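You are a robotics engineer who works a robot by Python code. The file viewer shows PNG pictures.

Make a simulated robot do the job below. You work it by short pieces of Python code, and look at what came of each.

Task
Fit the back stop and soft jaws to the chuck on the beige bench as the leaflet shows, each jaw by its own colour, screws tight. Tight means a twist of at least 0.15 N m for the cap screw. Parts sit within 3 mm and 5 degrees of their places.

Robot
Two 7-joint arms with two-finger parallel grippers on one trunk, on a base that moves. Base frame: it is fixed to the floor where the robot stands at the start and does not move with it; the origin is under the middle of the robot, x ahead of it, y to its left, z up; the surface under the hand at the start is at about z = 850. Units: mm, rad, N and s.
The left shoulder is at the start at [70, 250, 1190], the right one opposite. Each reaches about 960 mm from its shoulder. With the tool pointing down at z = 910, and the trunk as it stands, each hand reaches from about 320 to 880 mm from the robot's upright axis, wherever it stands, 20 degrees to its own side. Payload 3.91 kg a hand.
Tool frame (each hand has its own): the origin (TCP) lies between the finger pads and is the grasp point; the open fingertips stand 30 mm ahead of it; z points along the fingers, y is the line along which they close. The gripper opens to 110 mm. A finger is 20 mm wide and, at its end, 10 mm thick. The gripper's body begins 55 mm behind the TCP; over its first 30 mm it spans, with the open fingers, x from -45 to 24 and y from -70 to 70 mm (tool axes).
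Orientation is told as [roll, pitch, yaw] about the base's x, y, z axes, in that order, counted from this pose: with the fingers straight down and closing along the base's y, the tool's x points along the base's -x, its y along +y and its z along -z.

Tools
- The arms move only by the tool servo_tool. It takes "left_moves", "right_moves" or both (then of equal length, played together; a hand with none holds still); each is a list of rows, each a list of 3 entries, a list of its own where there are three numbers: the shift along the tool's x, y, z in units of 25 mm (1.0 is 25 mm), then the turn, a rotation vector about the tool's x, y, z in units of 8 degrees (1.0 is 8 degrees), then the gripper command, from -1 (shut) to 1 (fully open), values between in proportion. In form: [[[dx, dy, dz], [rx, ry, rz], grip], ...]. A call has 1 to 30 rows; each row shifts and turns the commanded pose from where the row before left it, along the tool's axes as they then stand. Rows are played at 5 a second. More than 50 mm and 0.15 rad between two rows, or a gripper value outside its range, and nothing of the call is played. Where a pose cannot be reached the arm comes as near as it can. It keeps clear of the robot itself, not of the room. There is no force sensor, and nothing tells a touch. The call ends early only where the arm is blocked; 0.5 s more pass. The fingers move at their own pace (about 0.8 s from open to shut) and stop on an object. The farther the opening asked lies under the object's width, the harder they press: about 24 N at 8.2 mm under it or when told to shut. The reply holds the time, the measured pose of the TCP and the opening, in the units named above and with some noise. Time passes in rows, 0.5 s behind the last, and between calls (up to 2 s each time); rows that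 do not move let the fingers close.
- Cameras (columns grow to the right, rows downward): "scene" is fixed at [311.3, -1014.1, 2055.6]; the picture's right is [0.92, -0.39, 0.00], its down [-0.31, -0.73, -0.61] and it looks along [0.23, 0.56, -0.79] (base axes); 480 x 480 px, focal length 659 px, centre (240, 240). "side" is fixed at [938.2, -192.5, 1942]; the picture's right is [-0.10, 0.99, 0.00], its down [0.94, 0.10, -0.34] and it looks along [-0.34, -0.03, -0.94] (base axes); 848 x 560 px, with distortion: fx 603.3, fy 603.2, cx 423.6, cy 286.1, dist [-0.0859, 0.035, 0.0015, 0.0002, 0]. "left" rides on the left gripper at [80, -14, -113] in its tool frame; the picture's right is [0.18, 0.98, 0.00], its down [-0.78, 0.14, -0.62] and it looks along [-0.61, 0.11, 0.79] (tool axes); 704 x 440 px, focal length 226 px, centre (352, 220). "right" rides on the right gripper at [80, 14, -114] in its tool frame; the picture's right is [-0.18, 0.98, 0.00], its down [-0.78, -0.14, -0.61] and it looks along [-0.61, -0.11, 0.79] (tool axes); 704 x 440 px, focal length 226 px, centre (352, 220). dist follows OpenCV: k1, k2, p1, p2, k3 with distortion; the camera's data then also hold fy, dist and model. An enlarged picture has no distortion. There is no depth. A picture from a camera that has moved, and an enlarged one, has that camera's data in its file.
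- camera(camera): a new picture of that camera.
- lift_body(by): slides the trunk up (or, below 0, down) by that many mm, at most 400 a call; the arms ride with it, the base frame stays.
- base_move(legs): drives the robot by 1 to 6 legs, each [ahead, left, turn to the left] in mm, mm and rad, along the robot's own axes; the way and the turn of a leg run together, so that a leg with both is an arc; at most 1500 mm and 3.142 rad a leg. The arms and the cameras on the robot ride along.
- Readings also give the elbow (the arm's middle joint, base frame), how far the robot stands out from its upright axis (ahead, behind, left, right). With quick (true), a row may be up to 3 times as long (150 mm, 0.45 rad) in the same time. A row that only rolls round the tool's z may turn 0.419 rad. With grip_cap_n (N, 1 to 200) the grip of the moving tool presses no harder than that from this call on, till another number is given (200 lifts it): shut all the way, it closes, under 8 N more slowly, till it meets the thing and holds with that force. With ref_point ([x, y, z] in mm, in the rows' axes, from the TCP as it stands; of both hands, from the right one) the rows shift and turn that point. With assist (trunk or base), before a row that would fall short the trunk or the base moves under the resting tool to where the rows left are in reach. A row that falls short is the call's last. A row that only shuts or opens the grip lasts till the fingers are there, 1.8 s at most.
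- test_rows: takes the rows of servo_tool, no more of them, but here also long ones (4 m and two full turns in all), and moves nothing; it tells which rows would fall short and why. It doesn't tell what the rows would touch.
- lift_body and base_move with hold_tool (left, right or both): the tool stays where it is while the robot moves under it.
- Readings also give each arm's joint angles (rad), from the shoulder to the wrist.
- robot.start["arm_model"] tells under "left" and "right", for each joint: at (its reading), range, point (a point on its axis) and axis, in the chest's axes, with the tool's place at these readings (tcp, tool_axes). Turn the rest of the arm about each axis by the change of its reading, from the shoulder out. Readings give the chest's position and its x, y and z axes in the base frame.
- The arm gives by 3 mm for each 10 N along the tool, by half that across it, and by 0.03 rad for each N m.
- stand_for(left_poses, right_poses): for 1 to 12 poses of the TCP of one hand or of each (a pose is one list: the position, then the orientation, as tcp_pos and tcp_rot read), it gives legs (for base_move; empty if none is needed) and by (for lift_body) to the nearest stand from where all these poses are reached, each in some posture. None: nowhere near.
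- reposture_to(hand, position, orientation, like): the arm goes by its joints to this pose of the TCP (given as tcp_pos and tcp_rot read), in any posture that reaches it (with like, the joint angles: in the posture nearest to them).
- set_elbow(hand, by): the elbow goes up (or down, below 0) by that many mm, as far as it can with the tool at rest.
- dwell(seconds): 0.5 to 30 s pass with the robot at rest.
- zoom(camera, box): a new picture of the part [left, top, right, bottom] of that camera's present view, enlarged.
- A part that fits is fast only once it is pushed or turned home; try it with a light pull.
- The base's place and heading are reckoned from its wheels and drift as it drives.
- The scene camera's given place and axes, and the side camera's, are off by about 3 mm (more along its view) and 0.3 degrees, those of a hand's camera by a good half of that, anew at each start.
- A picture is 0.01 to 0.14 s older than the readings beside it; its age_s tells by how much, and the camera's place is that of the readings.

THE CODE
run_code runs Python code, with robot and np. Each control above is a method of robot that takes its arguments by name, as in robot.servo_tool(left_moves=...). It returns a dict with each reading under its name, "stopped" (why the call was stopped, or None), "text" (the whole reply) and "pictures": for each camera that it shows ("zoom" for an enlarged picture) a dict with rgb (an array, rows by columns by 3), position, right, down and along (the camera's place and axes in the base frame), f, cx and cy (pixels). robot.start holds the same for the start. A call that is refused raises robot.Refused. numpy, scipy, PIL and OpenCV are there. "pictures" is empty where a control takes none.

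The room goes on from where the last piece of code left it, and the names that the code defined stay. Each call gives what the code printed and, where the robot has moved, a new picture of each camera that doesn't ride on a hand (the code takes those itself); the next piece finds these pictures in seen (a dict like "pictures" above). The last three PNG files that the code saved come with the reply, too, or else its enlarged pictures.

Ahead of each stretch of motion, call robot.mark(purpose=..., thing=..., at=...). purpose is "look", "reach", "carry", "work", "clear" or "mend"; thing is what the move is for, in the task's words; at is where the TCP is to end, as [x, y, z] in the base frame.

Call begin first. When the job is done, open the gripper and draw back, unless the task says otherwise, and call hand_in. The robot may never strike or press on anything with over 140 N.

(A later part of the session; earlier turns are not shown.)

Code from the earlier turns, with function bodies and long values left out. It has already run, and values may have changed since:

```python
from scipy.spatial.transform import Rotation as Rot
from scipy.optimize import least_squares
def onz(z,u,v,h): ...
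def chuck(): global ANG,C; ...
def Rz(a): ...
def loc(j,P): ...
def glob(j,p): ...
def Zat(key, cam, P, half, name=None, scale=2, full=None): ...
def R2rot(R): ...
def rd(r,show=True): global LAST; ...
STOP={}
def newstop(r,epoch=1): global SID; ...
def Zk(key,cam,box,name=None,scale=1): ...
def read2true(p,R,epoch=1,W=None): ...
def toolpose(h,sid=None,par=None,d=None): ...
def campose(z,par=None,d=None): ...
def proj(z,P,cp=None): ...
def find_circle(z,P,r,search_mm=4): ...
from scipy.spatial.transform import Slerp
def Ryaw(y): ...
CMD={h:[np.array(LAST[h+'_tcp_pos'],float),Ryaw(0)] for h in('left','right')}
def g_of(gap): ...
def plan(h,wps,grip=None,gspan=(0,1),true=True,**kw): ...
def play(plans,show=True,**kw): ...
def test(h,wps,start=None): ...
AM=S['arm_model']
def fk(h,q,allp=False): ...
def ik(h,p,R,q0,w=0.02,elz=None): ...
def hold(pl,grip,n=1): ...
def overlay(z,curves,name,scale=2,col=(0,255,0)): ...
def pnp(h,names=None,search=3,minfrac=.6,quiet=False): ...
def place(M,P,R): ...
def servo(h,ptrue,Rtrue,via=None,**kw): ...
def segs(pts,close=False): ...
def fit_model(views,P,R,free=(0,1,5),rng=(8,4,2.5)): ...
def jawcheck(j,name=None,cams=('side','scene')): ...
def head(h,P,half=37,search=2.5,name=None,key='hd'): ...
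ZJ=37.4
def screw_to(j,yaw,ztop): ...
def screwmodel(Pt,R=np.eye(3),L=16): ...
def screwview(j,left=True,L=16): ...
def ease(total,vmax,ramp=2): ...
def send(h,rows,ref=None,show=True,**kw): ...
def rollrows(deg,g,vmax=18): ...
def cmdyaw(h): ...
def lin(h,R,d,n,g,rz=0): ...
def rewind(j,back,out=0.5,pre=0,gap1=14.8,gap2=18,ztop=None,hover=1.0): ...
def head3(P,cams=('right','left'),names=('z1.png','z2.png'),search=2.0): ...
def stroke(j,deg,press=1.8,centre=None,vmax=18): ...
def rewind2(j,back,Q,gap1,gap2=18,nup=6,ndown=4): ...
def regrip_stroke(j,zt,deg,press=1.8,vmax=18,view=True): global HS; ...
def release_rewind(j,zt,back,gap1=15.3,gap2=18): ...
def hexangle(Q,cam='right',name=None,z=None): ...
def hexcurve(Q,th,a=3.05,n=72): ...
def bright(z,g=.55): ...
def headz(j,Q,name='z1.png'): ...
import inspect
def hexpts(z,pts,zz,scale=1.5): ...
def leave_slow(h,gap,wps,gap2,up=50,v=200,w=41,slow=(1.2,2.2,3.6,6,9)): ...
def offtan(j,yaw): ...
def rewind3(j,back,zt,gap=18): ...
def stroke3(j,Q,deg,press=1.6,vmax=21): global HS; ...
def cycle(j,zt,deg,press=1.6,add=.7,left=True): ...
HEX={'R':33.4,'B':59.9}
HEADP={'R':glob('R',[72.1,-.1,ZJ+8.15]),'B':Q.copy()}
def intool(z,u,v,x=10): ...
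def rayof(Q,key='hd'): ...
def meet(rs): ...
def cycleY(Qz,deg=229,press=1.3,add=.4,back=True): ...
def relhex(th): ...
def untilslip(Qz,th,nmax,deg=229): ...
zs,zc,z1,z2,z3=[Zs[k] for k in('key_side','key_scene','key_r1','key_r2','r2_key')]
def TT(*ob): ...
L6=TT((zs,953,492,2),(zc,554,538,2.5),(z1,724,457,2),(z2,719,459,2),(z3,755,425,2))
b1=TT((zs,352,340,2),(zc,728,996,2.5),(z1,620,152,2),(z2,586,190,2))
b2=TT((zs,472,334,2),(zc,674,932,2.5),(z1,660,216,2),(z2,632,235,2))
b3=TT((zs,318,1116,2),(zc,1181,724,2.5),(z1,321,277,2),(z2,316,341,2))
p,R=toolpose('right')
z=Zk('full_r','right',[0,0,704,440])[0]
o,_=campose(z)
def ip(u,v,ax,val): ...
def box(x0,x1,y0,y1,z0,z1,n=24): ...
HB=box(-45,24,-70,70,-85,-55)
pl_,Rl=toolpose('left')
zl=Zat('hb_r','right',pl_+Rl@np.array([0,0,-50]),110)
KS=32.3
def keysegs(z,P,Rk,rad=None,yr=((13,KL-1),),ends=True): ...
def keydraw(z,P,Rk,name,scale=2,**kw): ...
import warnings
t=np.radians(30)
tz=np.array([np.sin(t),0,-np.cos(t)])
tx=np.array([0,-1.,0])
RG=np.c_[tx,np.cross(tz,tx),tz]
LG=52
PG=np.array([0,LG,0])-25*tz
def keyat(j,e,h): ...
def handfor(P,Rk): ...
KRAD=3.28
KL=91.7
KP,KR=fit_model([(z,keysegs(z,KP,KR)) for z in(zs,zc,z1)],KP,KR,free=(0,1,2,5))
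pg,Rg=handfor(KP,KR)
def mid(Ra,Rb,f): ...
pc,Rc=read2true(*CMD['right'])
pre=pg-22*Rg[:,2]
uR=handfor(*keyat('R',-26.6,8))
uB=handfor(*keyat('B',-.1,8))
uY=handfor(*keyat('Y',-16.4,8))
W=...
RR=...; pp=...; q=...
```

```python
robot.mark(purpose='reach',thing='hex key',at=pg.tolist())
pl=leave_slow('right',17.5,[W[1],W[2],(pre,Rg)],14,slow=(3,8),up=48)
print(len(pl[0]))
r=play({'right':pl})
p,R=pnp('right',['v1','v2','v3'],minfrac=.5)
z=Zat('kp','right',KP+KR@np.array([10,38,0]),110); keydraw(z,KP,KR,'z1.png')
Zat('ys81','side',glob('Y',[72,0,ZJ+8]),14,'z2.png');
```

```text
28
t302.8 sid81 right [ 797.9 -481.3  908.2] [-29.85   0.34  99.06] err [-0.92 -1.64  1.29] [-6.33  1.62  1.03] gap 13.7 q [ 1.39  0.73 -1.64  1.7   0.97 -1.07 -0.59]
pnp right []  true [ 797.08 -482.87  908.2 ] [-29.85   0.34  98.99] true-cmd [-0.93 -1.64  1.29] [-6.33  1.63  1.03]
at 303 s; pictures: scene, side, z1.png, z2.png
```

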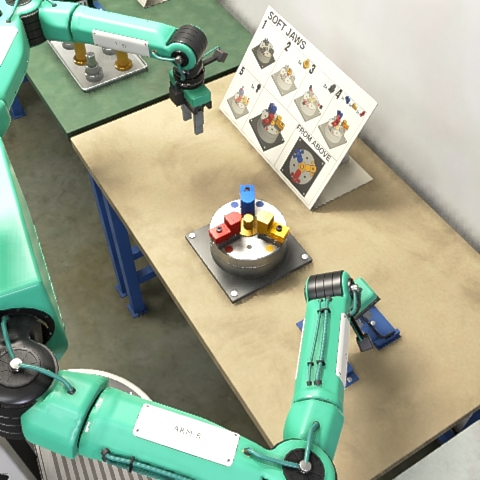

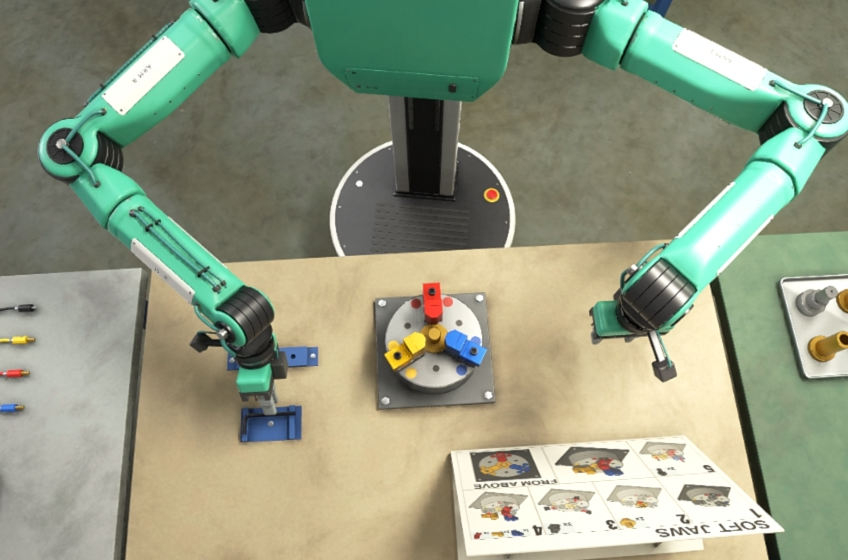

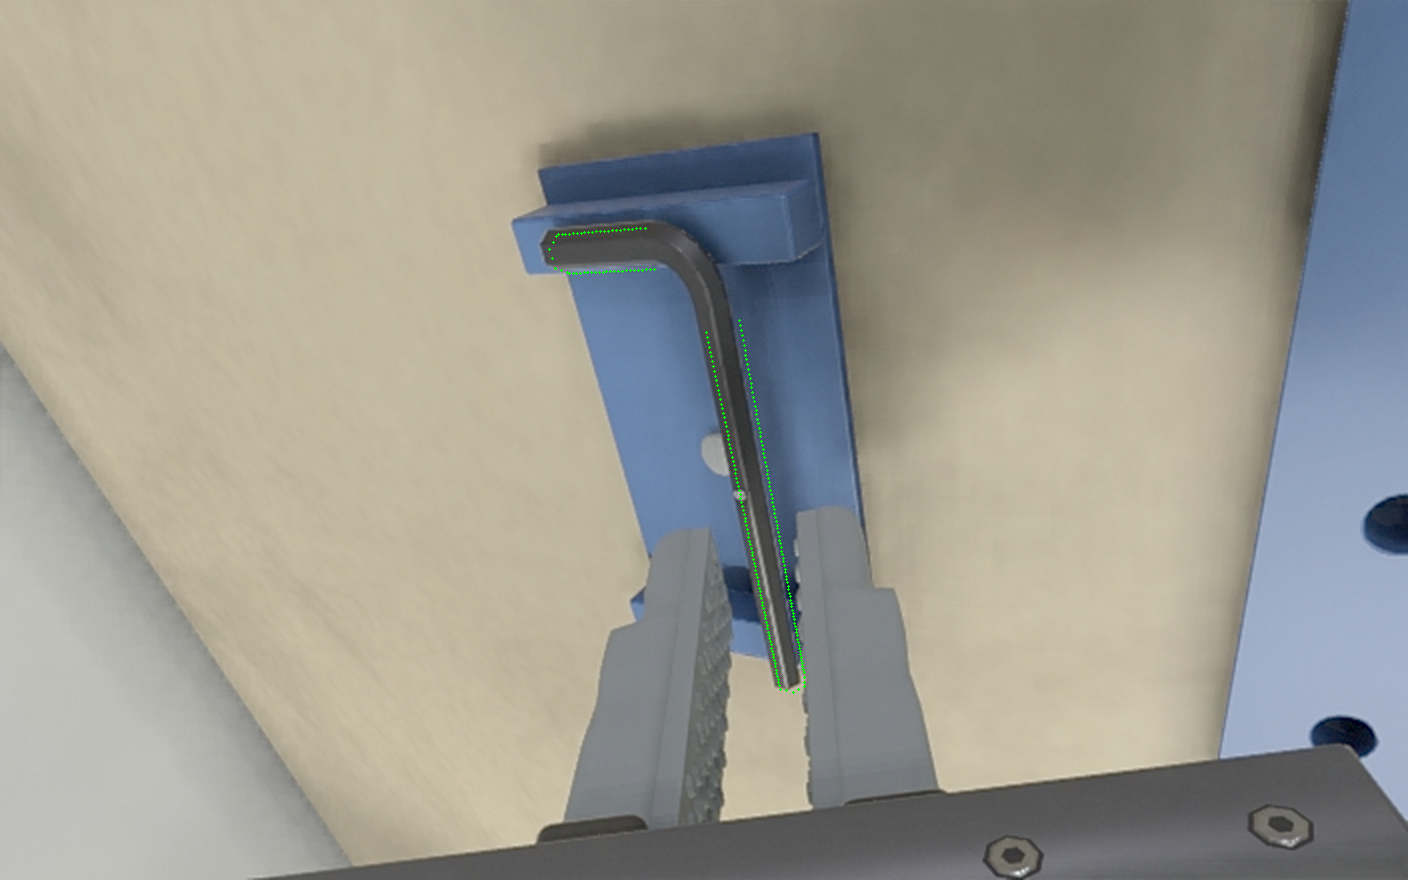

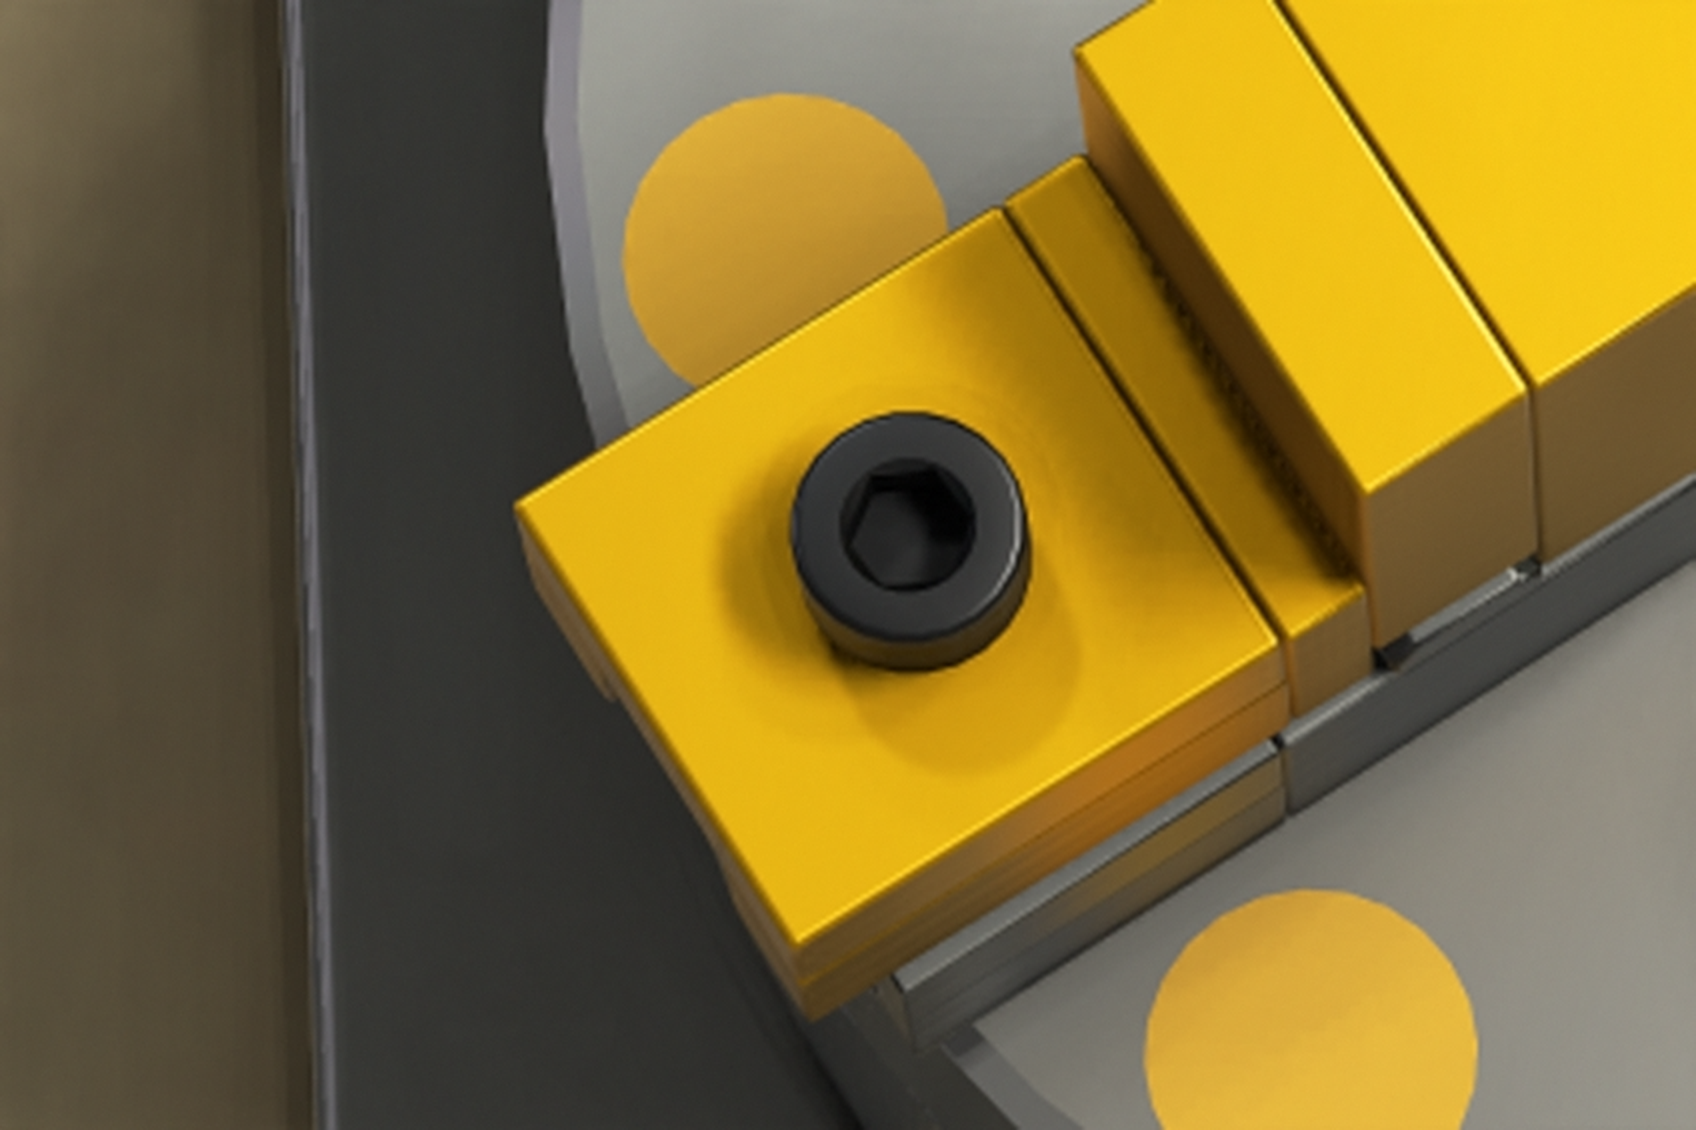

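```python
z=Zat('kp','right',KP+KR@np.array([10,36,0]),78)
Pk,Rk=fit_model([(z,keysegs(z,KP,KR))],KP,KR,free=(0,1,2,5),rng=(10,6,3,2.5)); print(Pk-KP)
keydraw(z,Pk,Rk,'z1.png')
p,R=toolpose('right'); print('grip point in tool',R.T@(Pk+Rk@np.array([0,LG,0])-p),'long arm',R.T@Rk[:,1],'short',R.T@Rk[:,0])
for nm,P_ in dict(b1=b1,b2=b2,b3=b3,L6=L6,plate=np.array([815.73,-541.95,851.4])).items(): print(nm,proj(z,P_+Pk-KP)*2)
```

```text
fit [ 7.03 -1.78 -4.83] [0.   0.   4.09] n 168 med 0.92
[ 7.22 -0.67 -4.83]
grip point in tool [ 0.18 -0.97 54.55] long arm [-1.    0.06 -0.04] short [-0.07 -0.87  0.5 ]
b1 [798.02  97.62]
b2 [809.17 187.57]
b3 [430.16 135.25]
L6 [741.26 508.64]
plate [838.62  14.33]
at 303 s; pictures: z1.png
```

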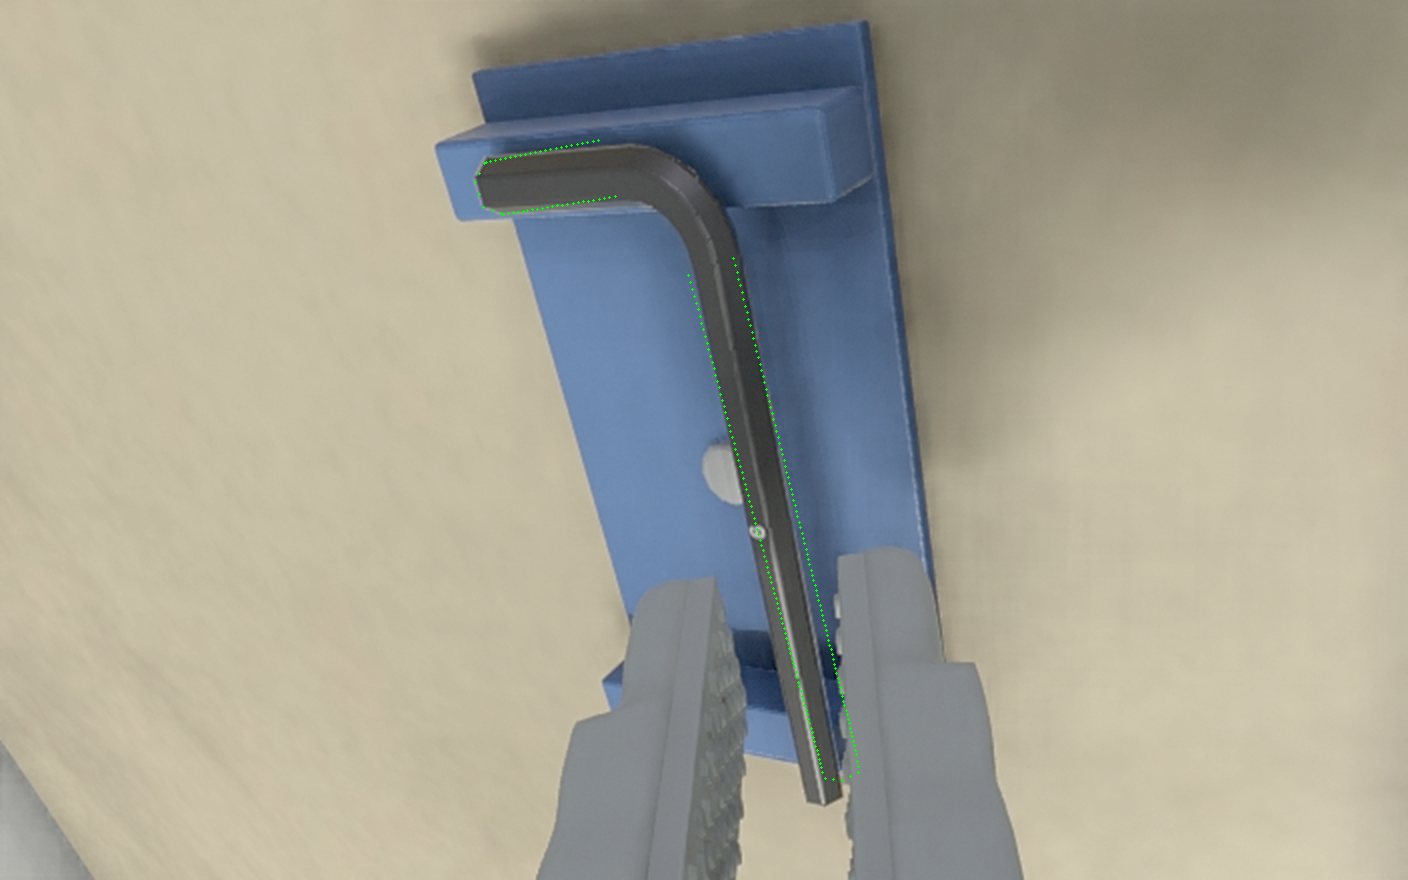

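```python
def setpose(h,z,pairs,sig=.6):
    def res(d): return np.concatenate([(proj(z,P_,campose(z,None,d))-np.array(uv)/2)/sig for P_,uv in pairs]+[d/[1.5,1.5,1.5,.002,.002,.002]])
    s=least_squares(res,np.zeros(6),x_scale=[1,1,1,.001,.001,.001],loss='soft_l1'); STOP[SID][h]['d']=s.x; print('d',s.x[:3],s.x[3:]*1000,'res',s.fun[:-6])
setpose('right',z,[(np.array([815.73,-541.95,851.4]),(867,21)),(b1,(821,110)),(b2,(832,202)),(b3,(437,146)),(L6,(757,532))])
Pk,Rk=fit_model([(z,keysegs(z,KP,KR))],KP,KR,free=(0,1,2),rng=(3,2.5)); print(Pk-KP)
keydraw(z,KP,KR,'z1.png')
p,R=toolpose('right'); print('grip point in tool',R.T@(KP+KR@np.array([0,LG,0])-p),R.T@(Pk+Rk@np.array([0,LG,0])-p),'long arm',R.T@KR[:,1],'short',R.T@KR[:,0])
zz=Zat('kps','side',KP+KR@np.array([0,45,15]),26)
FM=box(-10,10,-16.8,-6.85,0,30)+box(-10,10,6.85,16.8,0,30); overlay(zz,place(FM,p,R),'z2.png')
```

```text
d [-1.28  1.18 -0.48] [-0.15 -0.42  0.48] res [-3.    0.81  0.49 -0.82  0.21  0.19 -0.27 -0.21  0.99  0.06]
fit [-0.26 -0.11  0.63] [0. 0. 0.] n 260 med 0.27
[-0.24 -0.15  0.63]
grip point in tool [-0.34 -1.65 48.82] [-0.22 -1.74 48.14] long arm [-1. -0. -0.] short [ 0.   -0.87  0.5 ]
at 303 s; pictures: z1.png, z2.png
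```

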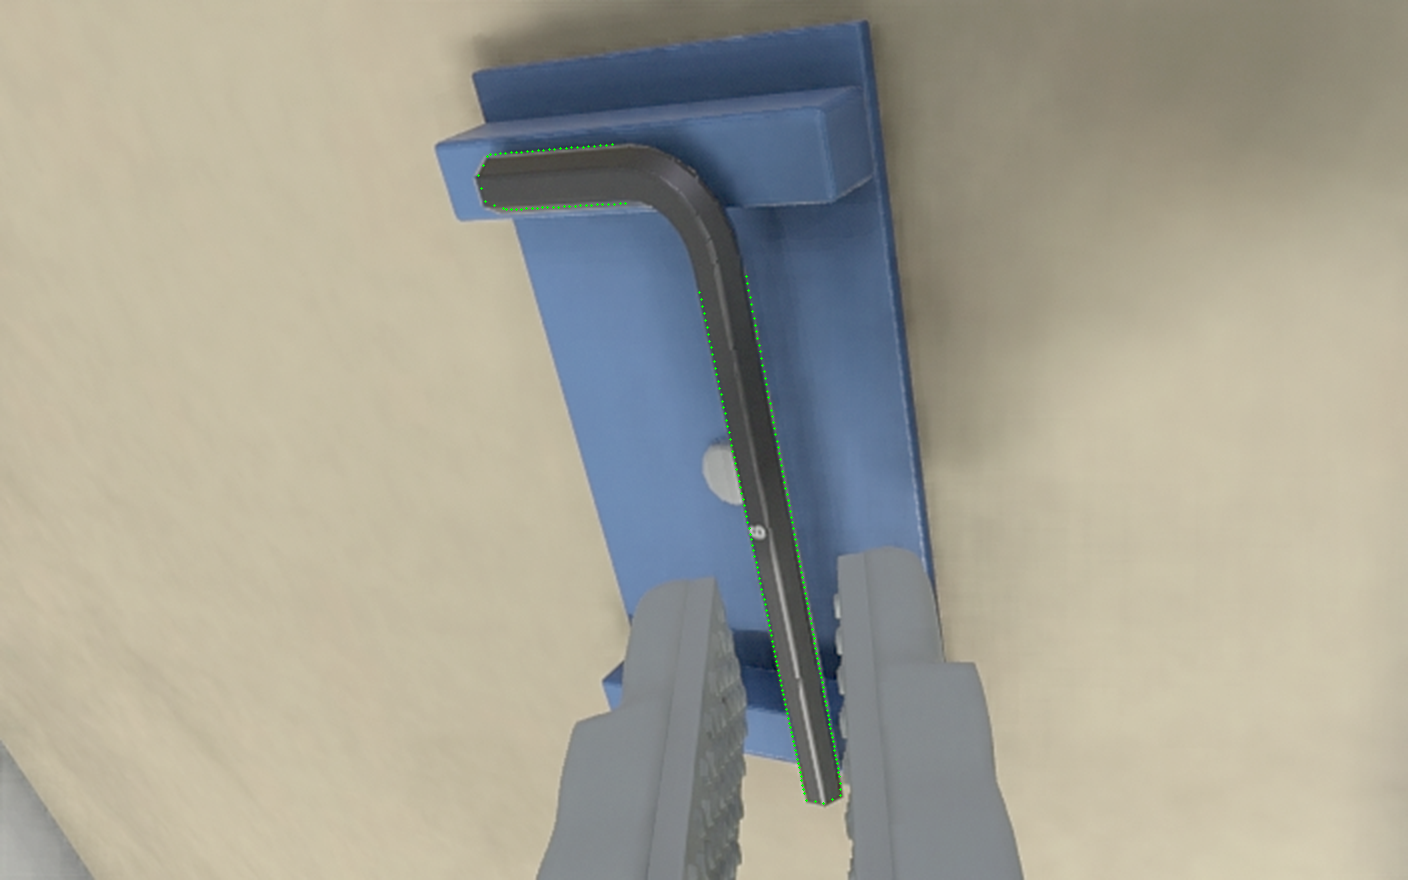

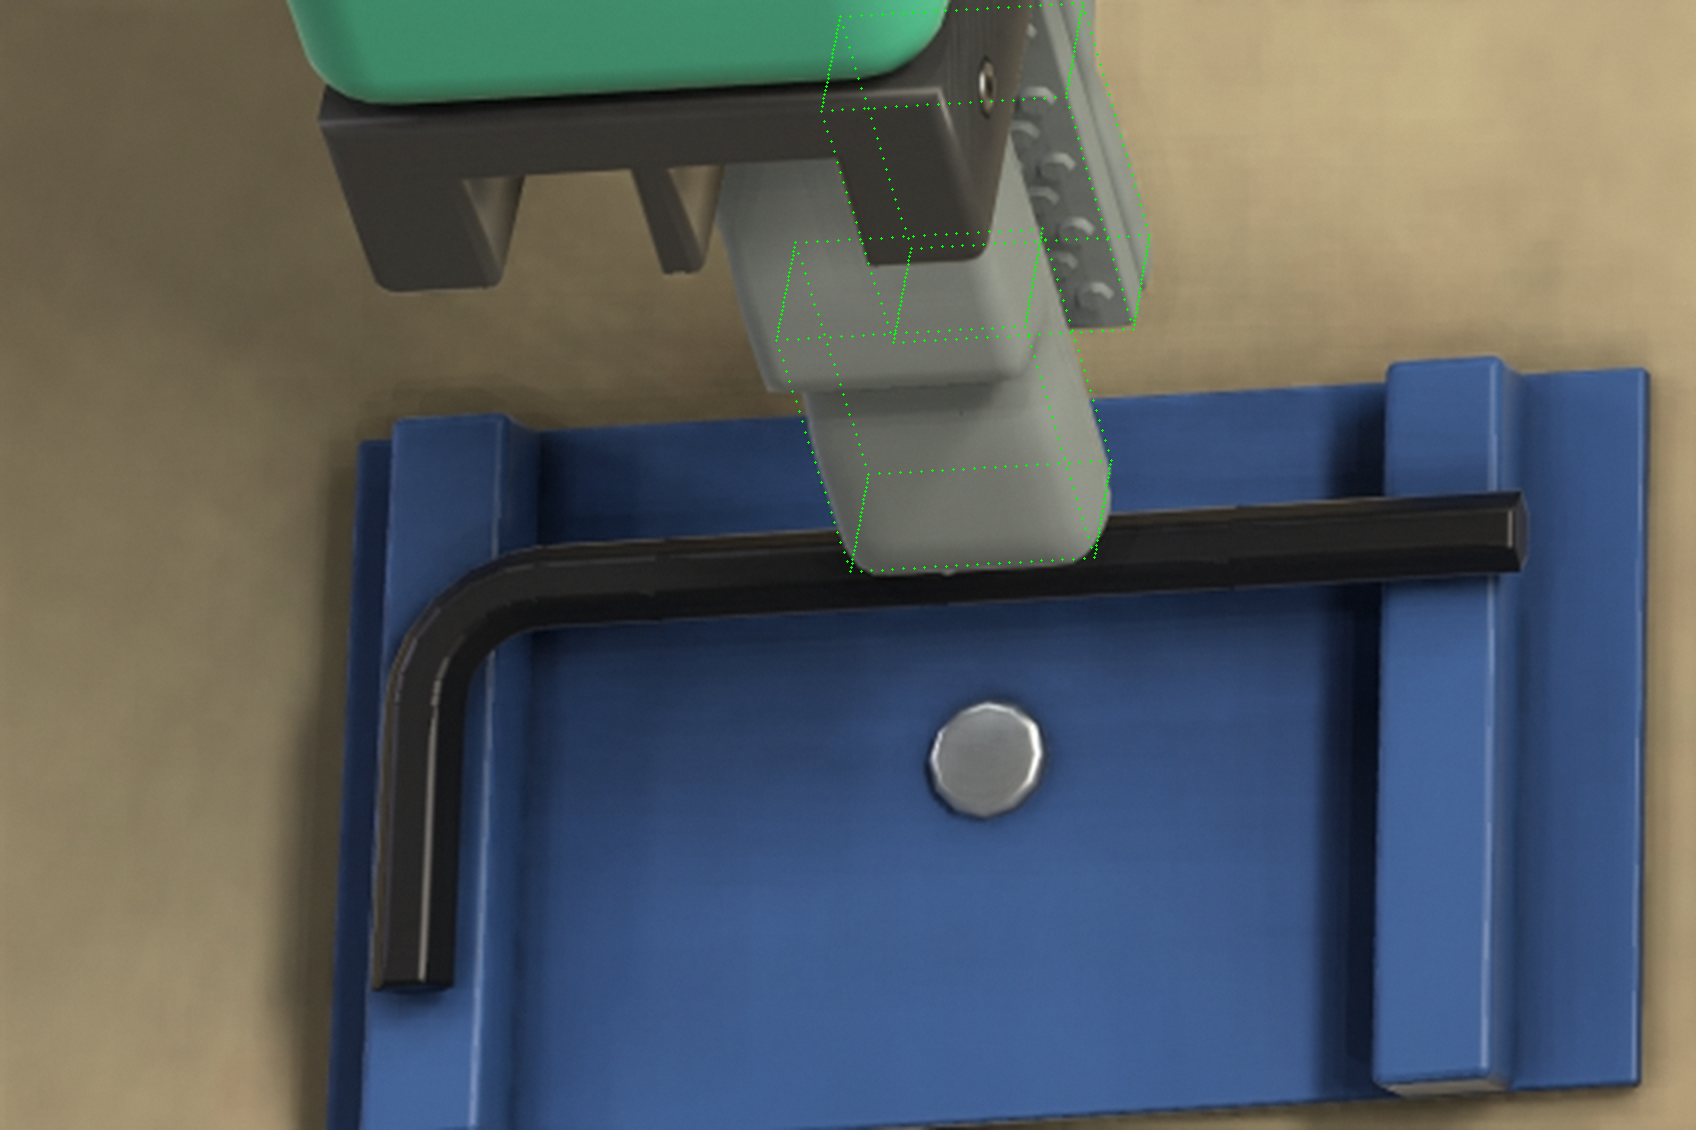

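```python
robot.mark(purpose='reach',thing='hex key',at=pg.tolist())
r=play({'right':hold(servo('right',pg+[0,0,.2],Rg,via=[pg-12*Rg[:,2]],v=50,blend=4,grip=g_of(12)),-1)})
p,R=toolpose('right')
z=Zat('kp','right',KP+KR@np.array([10,30,0]),85); keydraw(z,KP,KR,'z1.png')
zz=Zat('kps','side',KP+KR@np.array([5,45,5]),26); keydraw(zz,KP,KR,'z2.png')
```

```text
t304.5 sid82 right [ 810.7 -476.7  888.1] [-29.91  -0.11  99.01] err [-1.2   0.78  0.85] [-4.76  3.1   1.55] gap 5.4 q [ 1.36  0.7  -1.64  1.63  0.96 -1.03 -0.61]
at 305 s; pictures: scene, side, z1.png, z2.png
```

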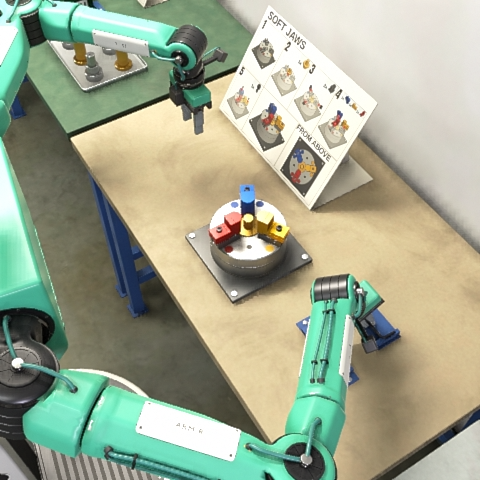

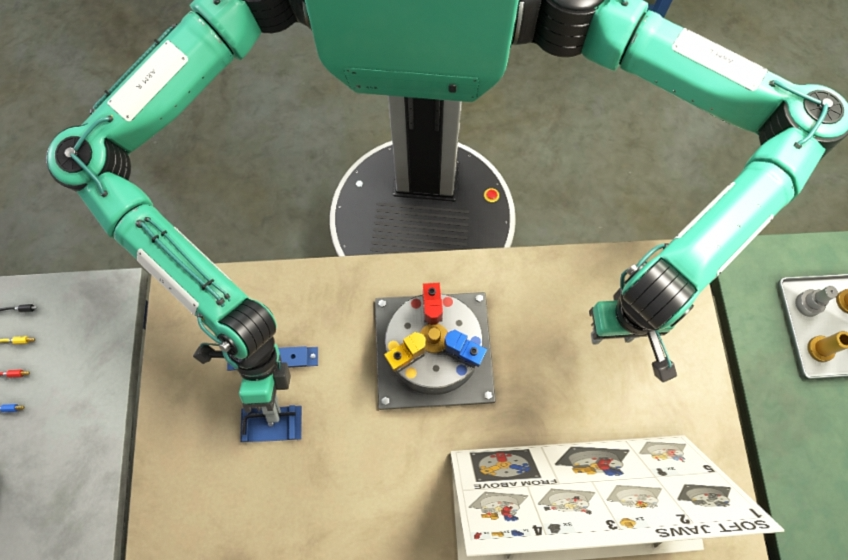

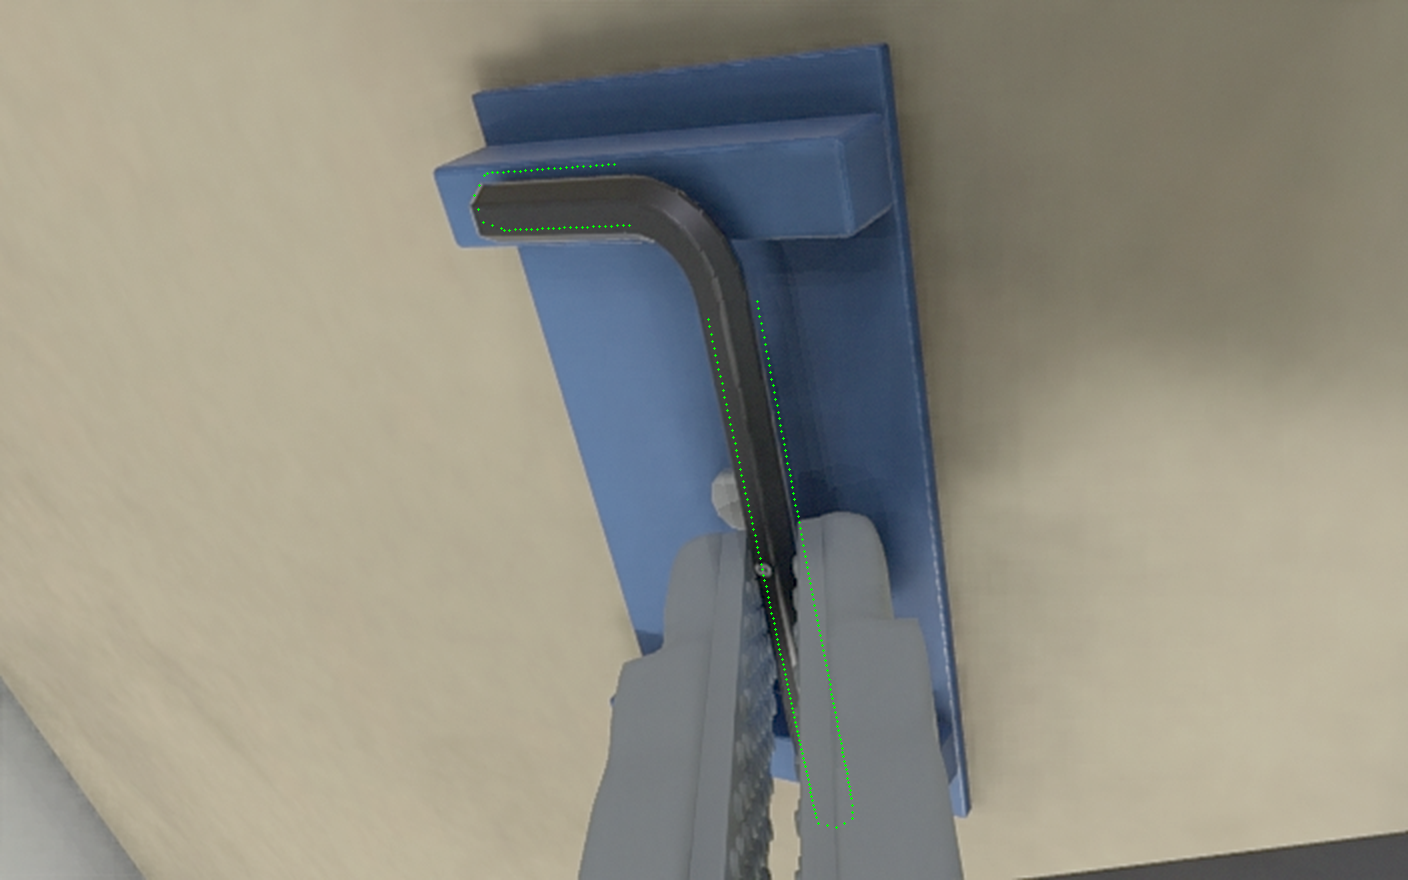

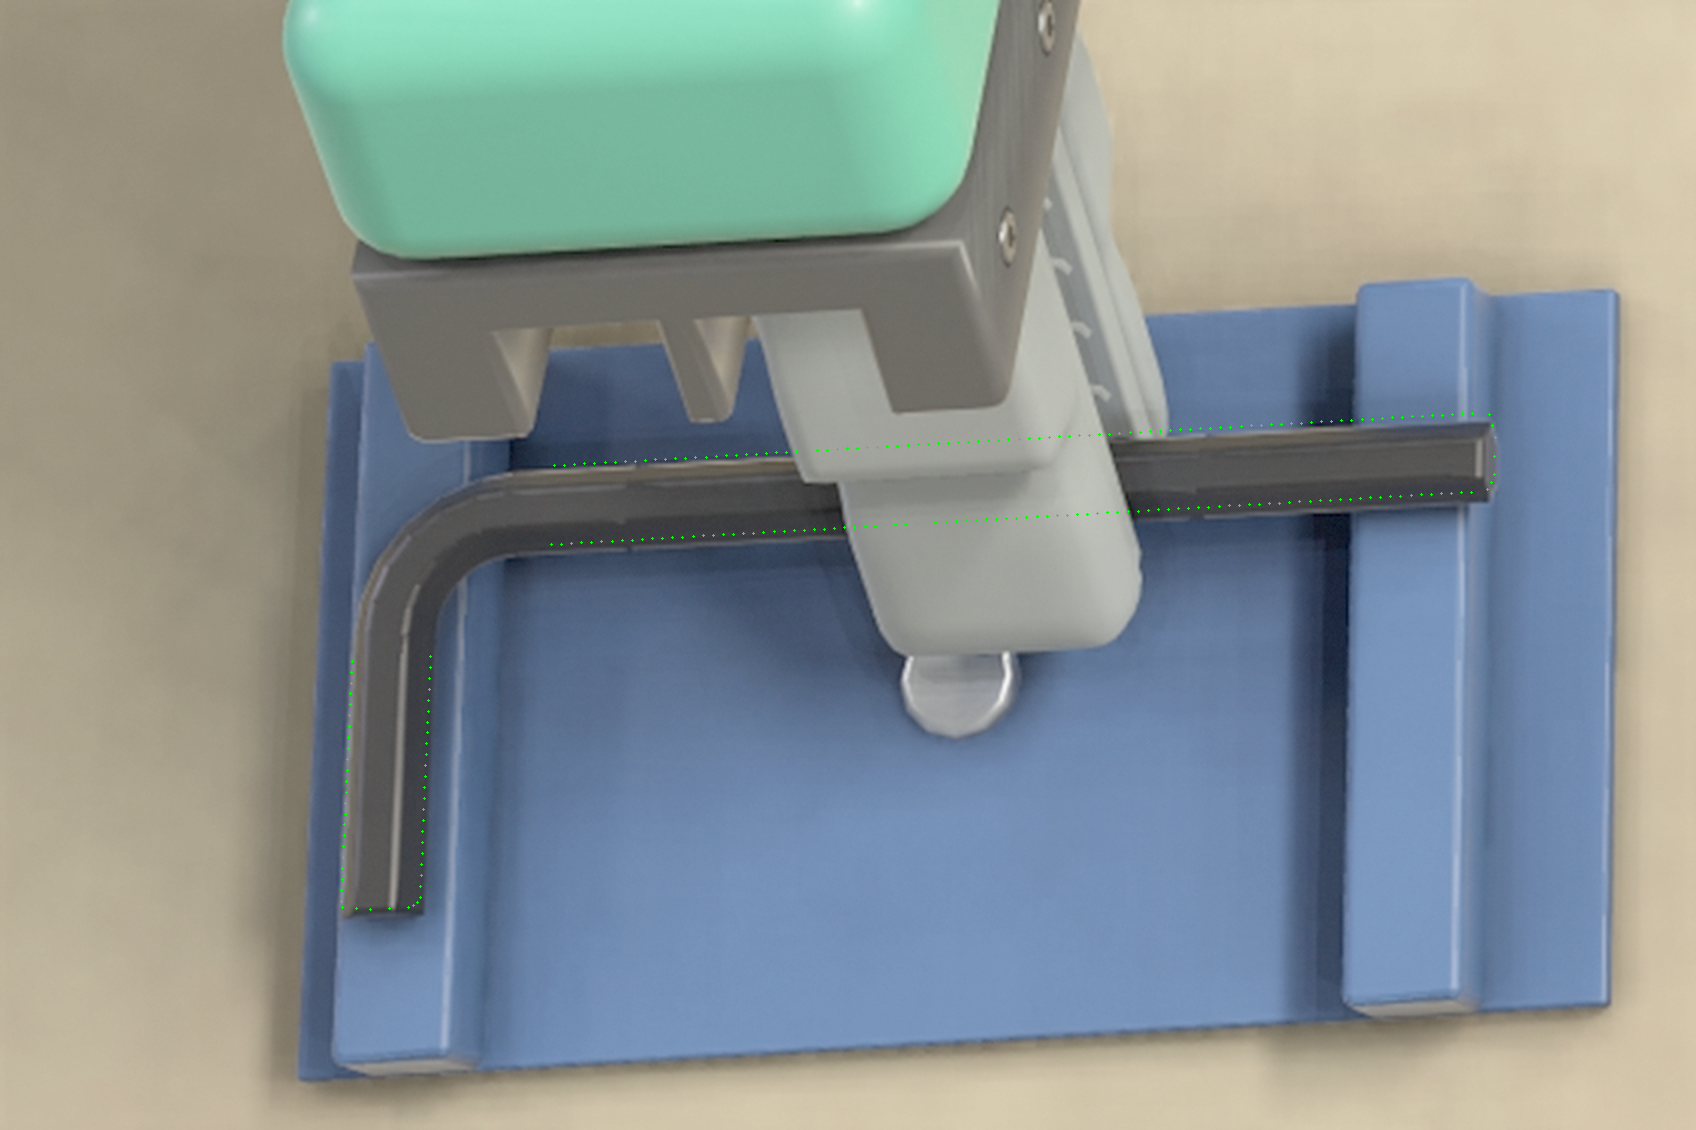

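```python
setpose('right',z,[(np.array([815.73,-541.95,851.4]),(885,44)),(b1,(836,141)),(b2,(849,235)),(b3,(436,171))])
YR=((13,36),)
Pk,Rk=fit_model([(z,keysegs(z,KP,KR,yr=YR)),(zz,keysegs(zz,KP,KR,yr=((13,36),(64,KL-1))))],KP+KR@[.7,0,0],KR,free=(0,1,2,3,4,5),rng=(4,3,2.5))
p,R=toolpose('right'); KH=(R.T@(Pk-p),R.T@Rk); print(KH[0],KH[1],'grip pt',KH[0]+KH[1]@[0,LG,0])
KPG,KRG=Pk.copy(),Rk.copy(); PGRASP=(p.copy(),R.copy()); CGRASP=(CMD['right'][0].copy(),CMD['right'][1].copy())
def handfor(P,Rk): R=Rk@KH[1].T; return P-R@KH[0],R
def keyof(p,R): return p+R@KH[0],R@KH[1]
for j in 'RBY':
    z_=Zat('hx','side',HEADP[j],7); c,fr,dr,o=find_circle(z_,HEADP[j],3.78,1.2); Q_=onz(z_,*c,HEADP[j][2]); print(j,loc(j,Q_),round(fr,2),round(dr,2),loc(j,HEADP[j])); hexangle(Q_,'side',z=z_); HEADP[j]=Q_
def clearance(po):
    pts=np.vstack(box(-24,24,-54,54,-100,-55)+box(-10,10,-13,13,0,30)+box(-45,-24,-18,18,-100,-60)+box(65,100,0,30,-135,-100)); kp=np.vstack([np.linspace([0,0,0],[KS,0,0],9),np.linspace([0,0,0],[0,KL,0],9)])
    out=[]
    for pc,Rc in po:
        p,R=read2true(pc,Rc); P,Rk=keyof(p,R); A=np.vstack([p+pts@R.T,P+kp@Rk.T]); r_=np.linalg.norm(A[:,:2]-C[:2],axis=1)
        top=np.where(r_<60,991,np.where(r_<100,978,870)); n=.988*A[:,0]+.1556*A[:,1]
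        out.append((round((A[:,2]-top).min()),round(np.where(A[:,1]>-175,813.5+.575*(A[:,2]-850)-n,999).min())))
    return out
uR=handfor(*keyat('R',-26.6,6)); pc,Rc=read2true(*CMD['right'])
pl=plan('right',[(pc+[0,0,45],Rc),(np.array([735,-385,1040.]),mid(Rc,uR[1],.5)),(uR[0]+[6,-8,28],mid(Rc,uR[1],.97)),uR],v=190,w=38,acc=300,blend=20)
print(len(pl[0]),clearance(pl[0]))
```

```text
d [-0.3  -1.16  0.49] [ 0.05 -0.59 -0.02] res [-2.49  0.49  2.21 -1.91  0.23  0.56 -0.28 -0.03]
fit [-0.31  0.01  0.88] [-0.34  1.5  -0.29] n 284 med 0.39
[51.99  0.13 24.62] [[ 0.01 -1.   -0.01]
 [-0.85 -0.   -0.52]
 [ 0.52  0.01 -0.85]] grip pt [-0.01  0.11 25.11]
R [72.13 -0.06 45.55] 0.85 -0.03 [72.1  -0.1  45.55]
hex 34.4 argmax 35 contrast 10.6 rel. to hand 55.5
B [72.24  0.13 45.6 ] 0.9 -0.05 [72.3   0.12 45.6 ]
hex 2.6 argmax 3 contrast 10.7 rel. to hand 23.7
Y [72.75 -0.38 45.57] 0.9 -0.04 [72.88 -0.42 45.57]
hex 42.4 argmax 43 contrast 10.8 rel. to hand 3.5
24 [(-10, 999), (7, 999), (29, 999), (42, 999), (51, 999), (56, 999), (62, 999), (68, 999), (75, 999), (82, 999), (90, 999), (99, 999), (104, 999), (105, 999), (107, 999), (110, 999), (48, 999), (10, 999), (15, 999), (20, 999), (26, 999), (21, 999), (10, 999), (5, 999)]
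at 305 s; pictures: 1744_zoom.png, 1746_zoom.png, 1748_zoom.png
```

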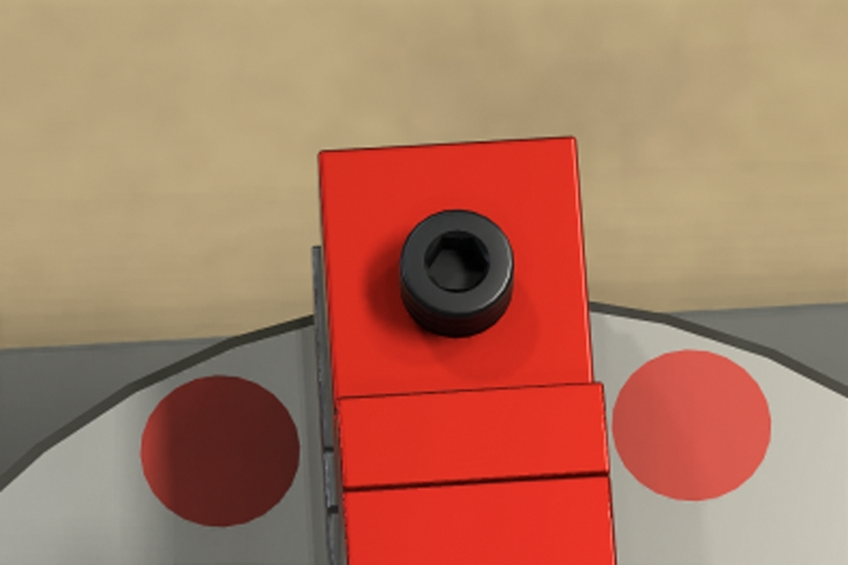

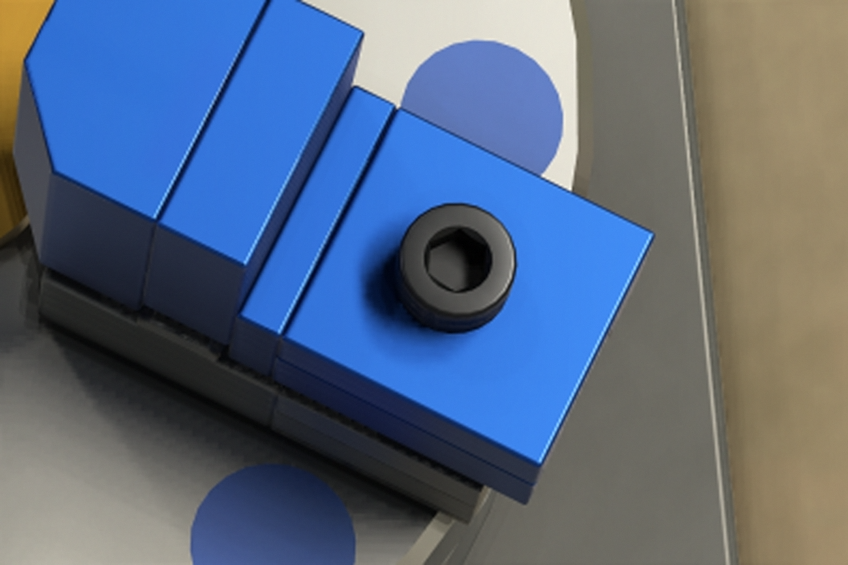

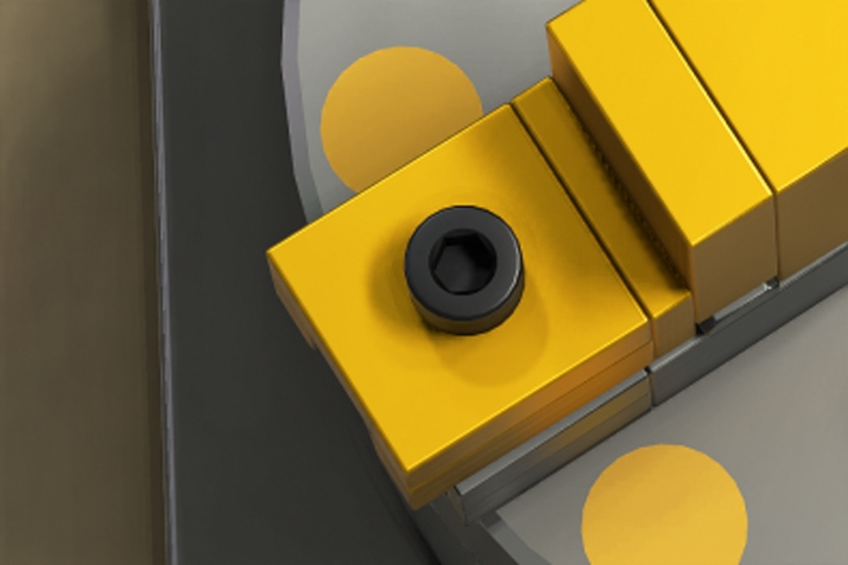

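```python
HEX.update(R=33.8,B=1.0,Y=43.0)
uR=handfor(*keyat('R',HEX['R']-60,6))
pl=plan('right',[(pc+[0,0,45],Rc),(np.array([735,-385,1060.]),mid(Rc,uR[1],.5)),(uR[0]+[4,-8,34],mid(Rc,uR[1],.97)),uR],v=190,w=38,acc=300,blend=20)
print(len(pl[0]),[c[0] for c in clearance(pl[0])])
robot.mark(purpose='carry',thing='hex key to the red jaw\'s cap screw',at=uR[0].tolist())
r=play({'right':pl})
def keyviews(j,cams=('right','side','left'),draw=True):
    p,R=pnp('right',minfrac=.5); P,Rk=keyof(p,R); V={}
    if 'left' in cams: pnp('left',quiet=True)
    for i,c in enumerate(cams):
        V[c]=Zat('kv'+c,c,P+Rk@np.array([18,12 if c!='side' else 35,0]),dict(right=50,side=22,left=34,scene=30)[c])
        if draw: keydraw(V[c],P,Rk,f'z{i+1}.png',yr=((13,36),(66,KL-1)))
    return P,Rk,V
P,Rk,V=keyviews('R'); print('tip-head',P+Rk[:,0]*KS-HEADP['R'])
```

```text
24 [-10, 7, 30, 44, 55, 63, 71, 79, 88, 98, 108, 119, 123, 123, 123, 125, 59, 21, 25, 29, 34, 24, 10, 5]
t309.7 sid83 right [ 636.7 -257.6 1028.5] [ 58.38  -0.4  -26.53] err [-1.22 -0.29 -0.03] [-3.48 -0.21  0.72] gap 5.4 q [ 1.1   0.62 -1.21  2.13  0.94 -0.85  1.94]
pnp right ['rA', 'yA', 'bA', 'd1', 'd2'] rms 0.23 true [ 635.88 -259.24 1028.56] [ 58.41  -0.42 -26.67] true-cmd [-1.5  -0.57  0.03] [-3.24 -0.69 -0.4 ]
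tip-head [-1.46 -0.7   5.87]
at 310 s; pictures: scene, side, z1.png, z2.png, z3.png
```

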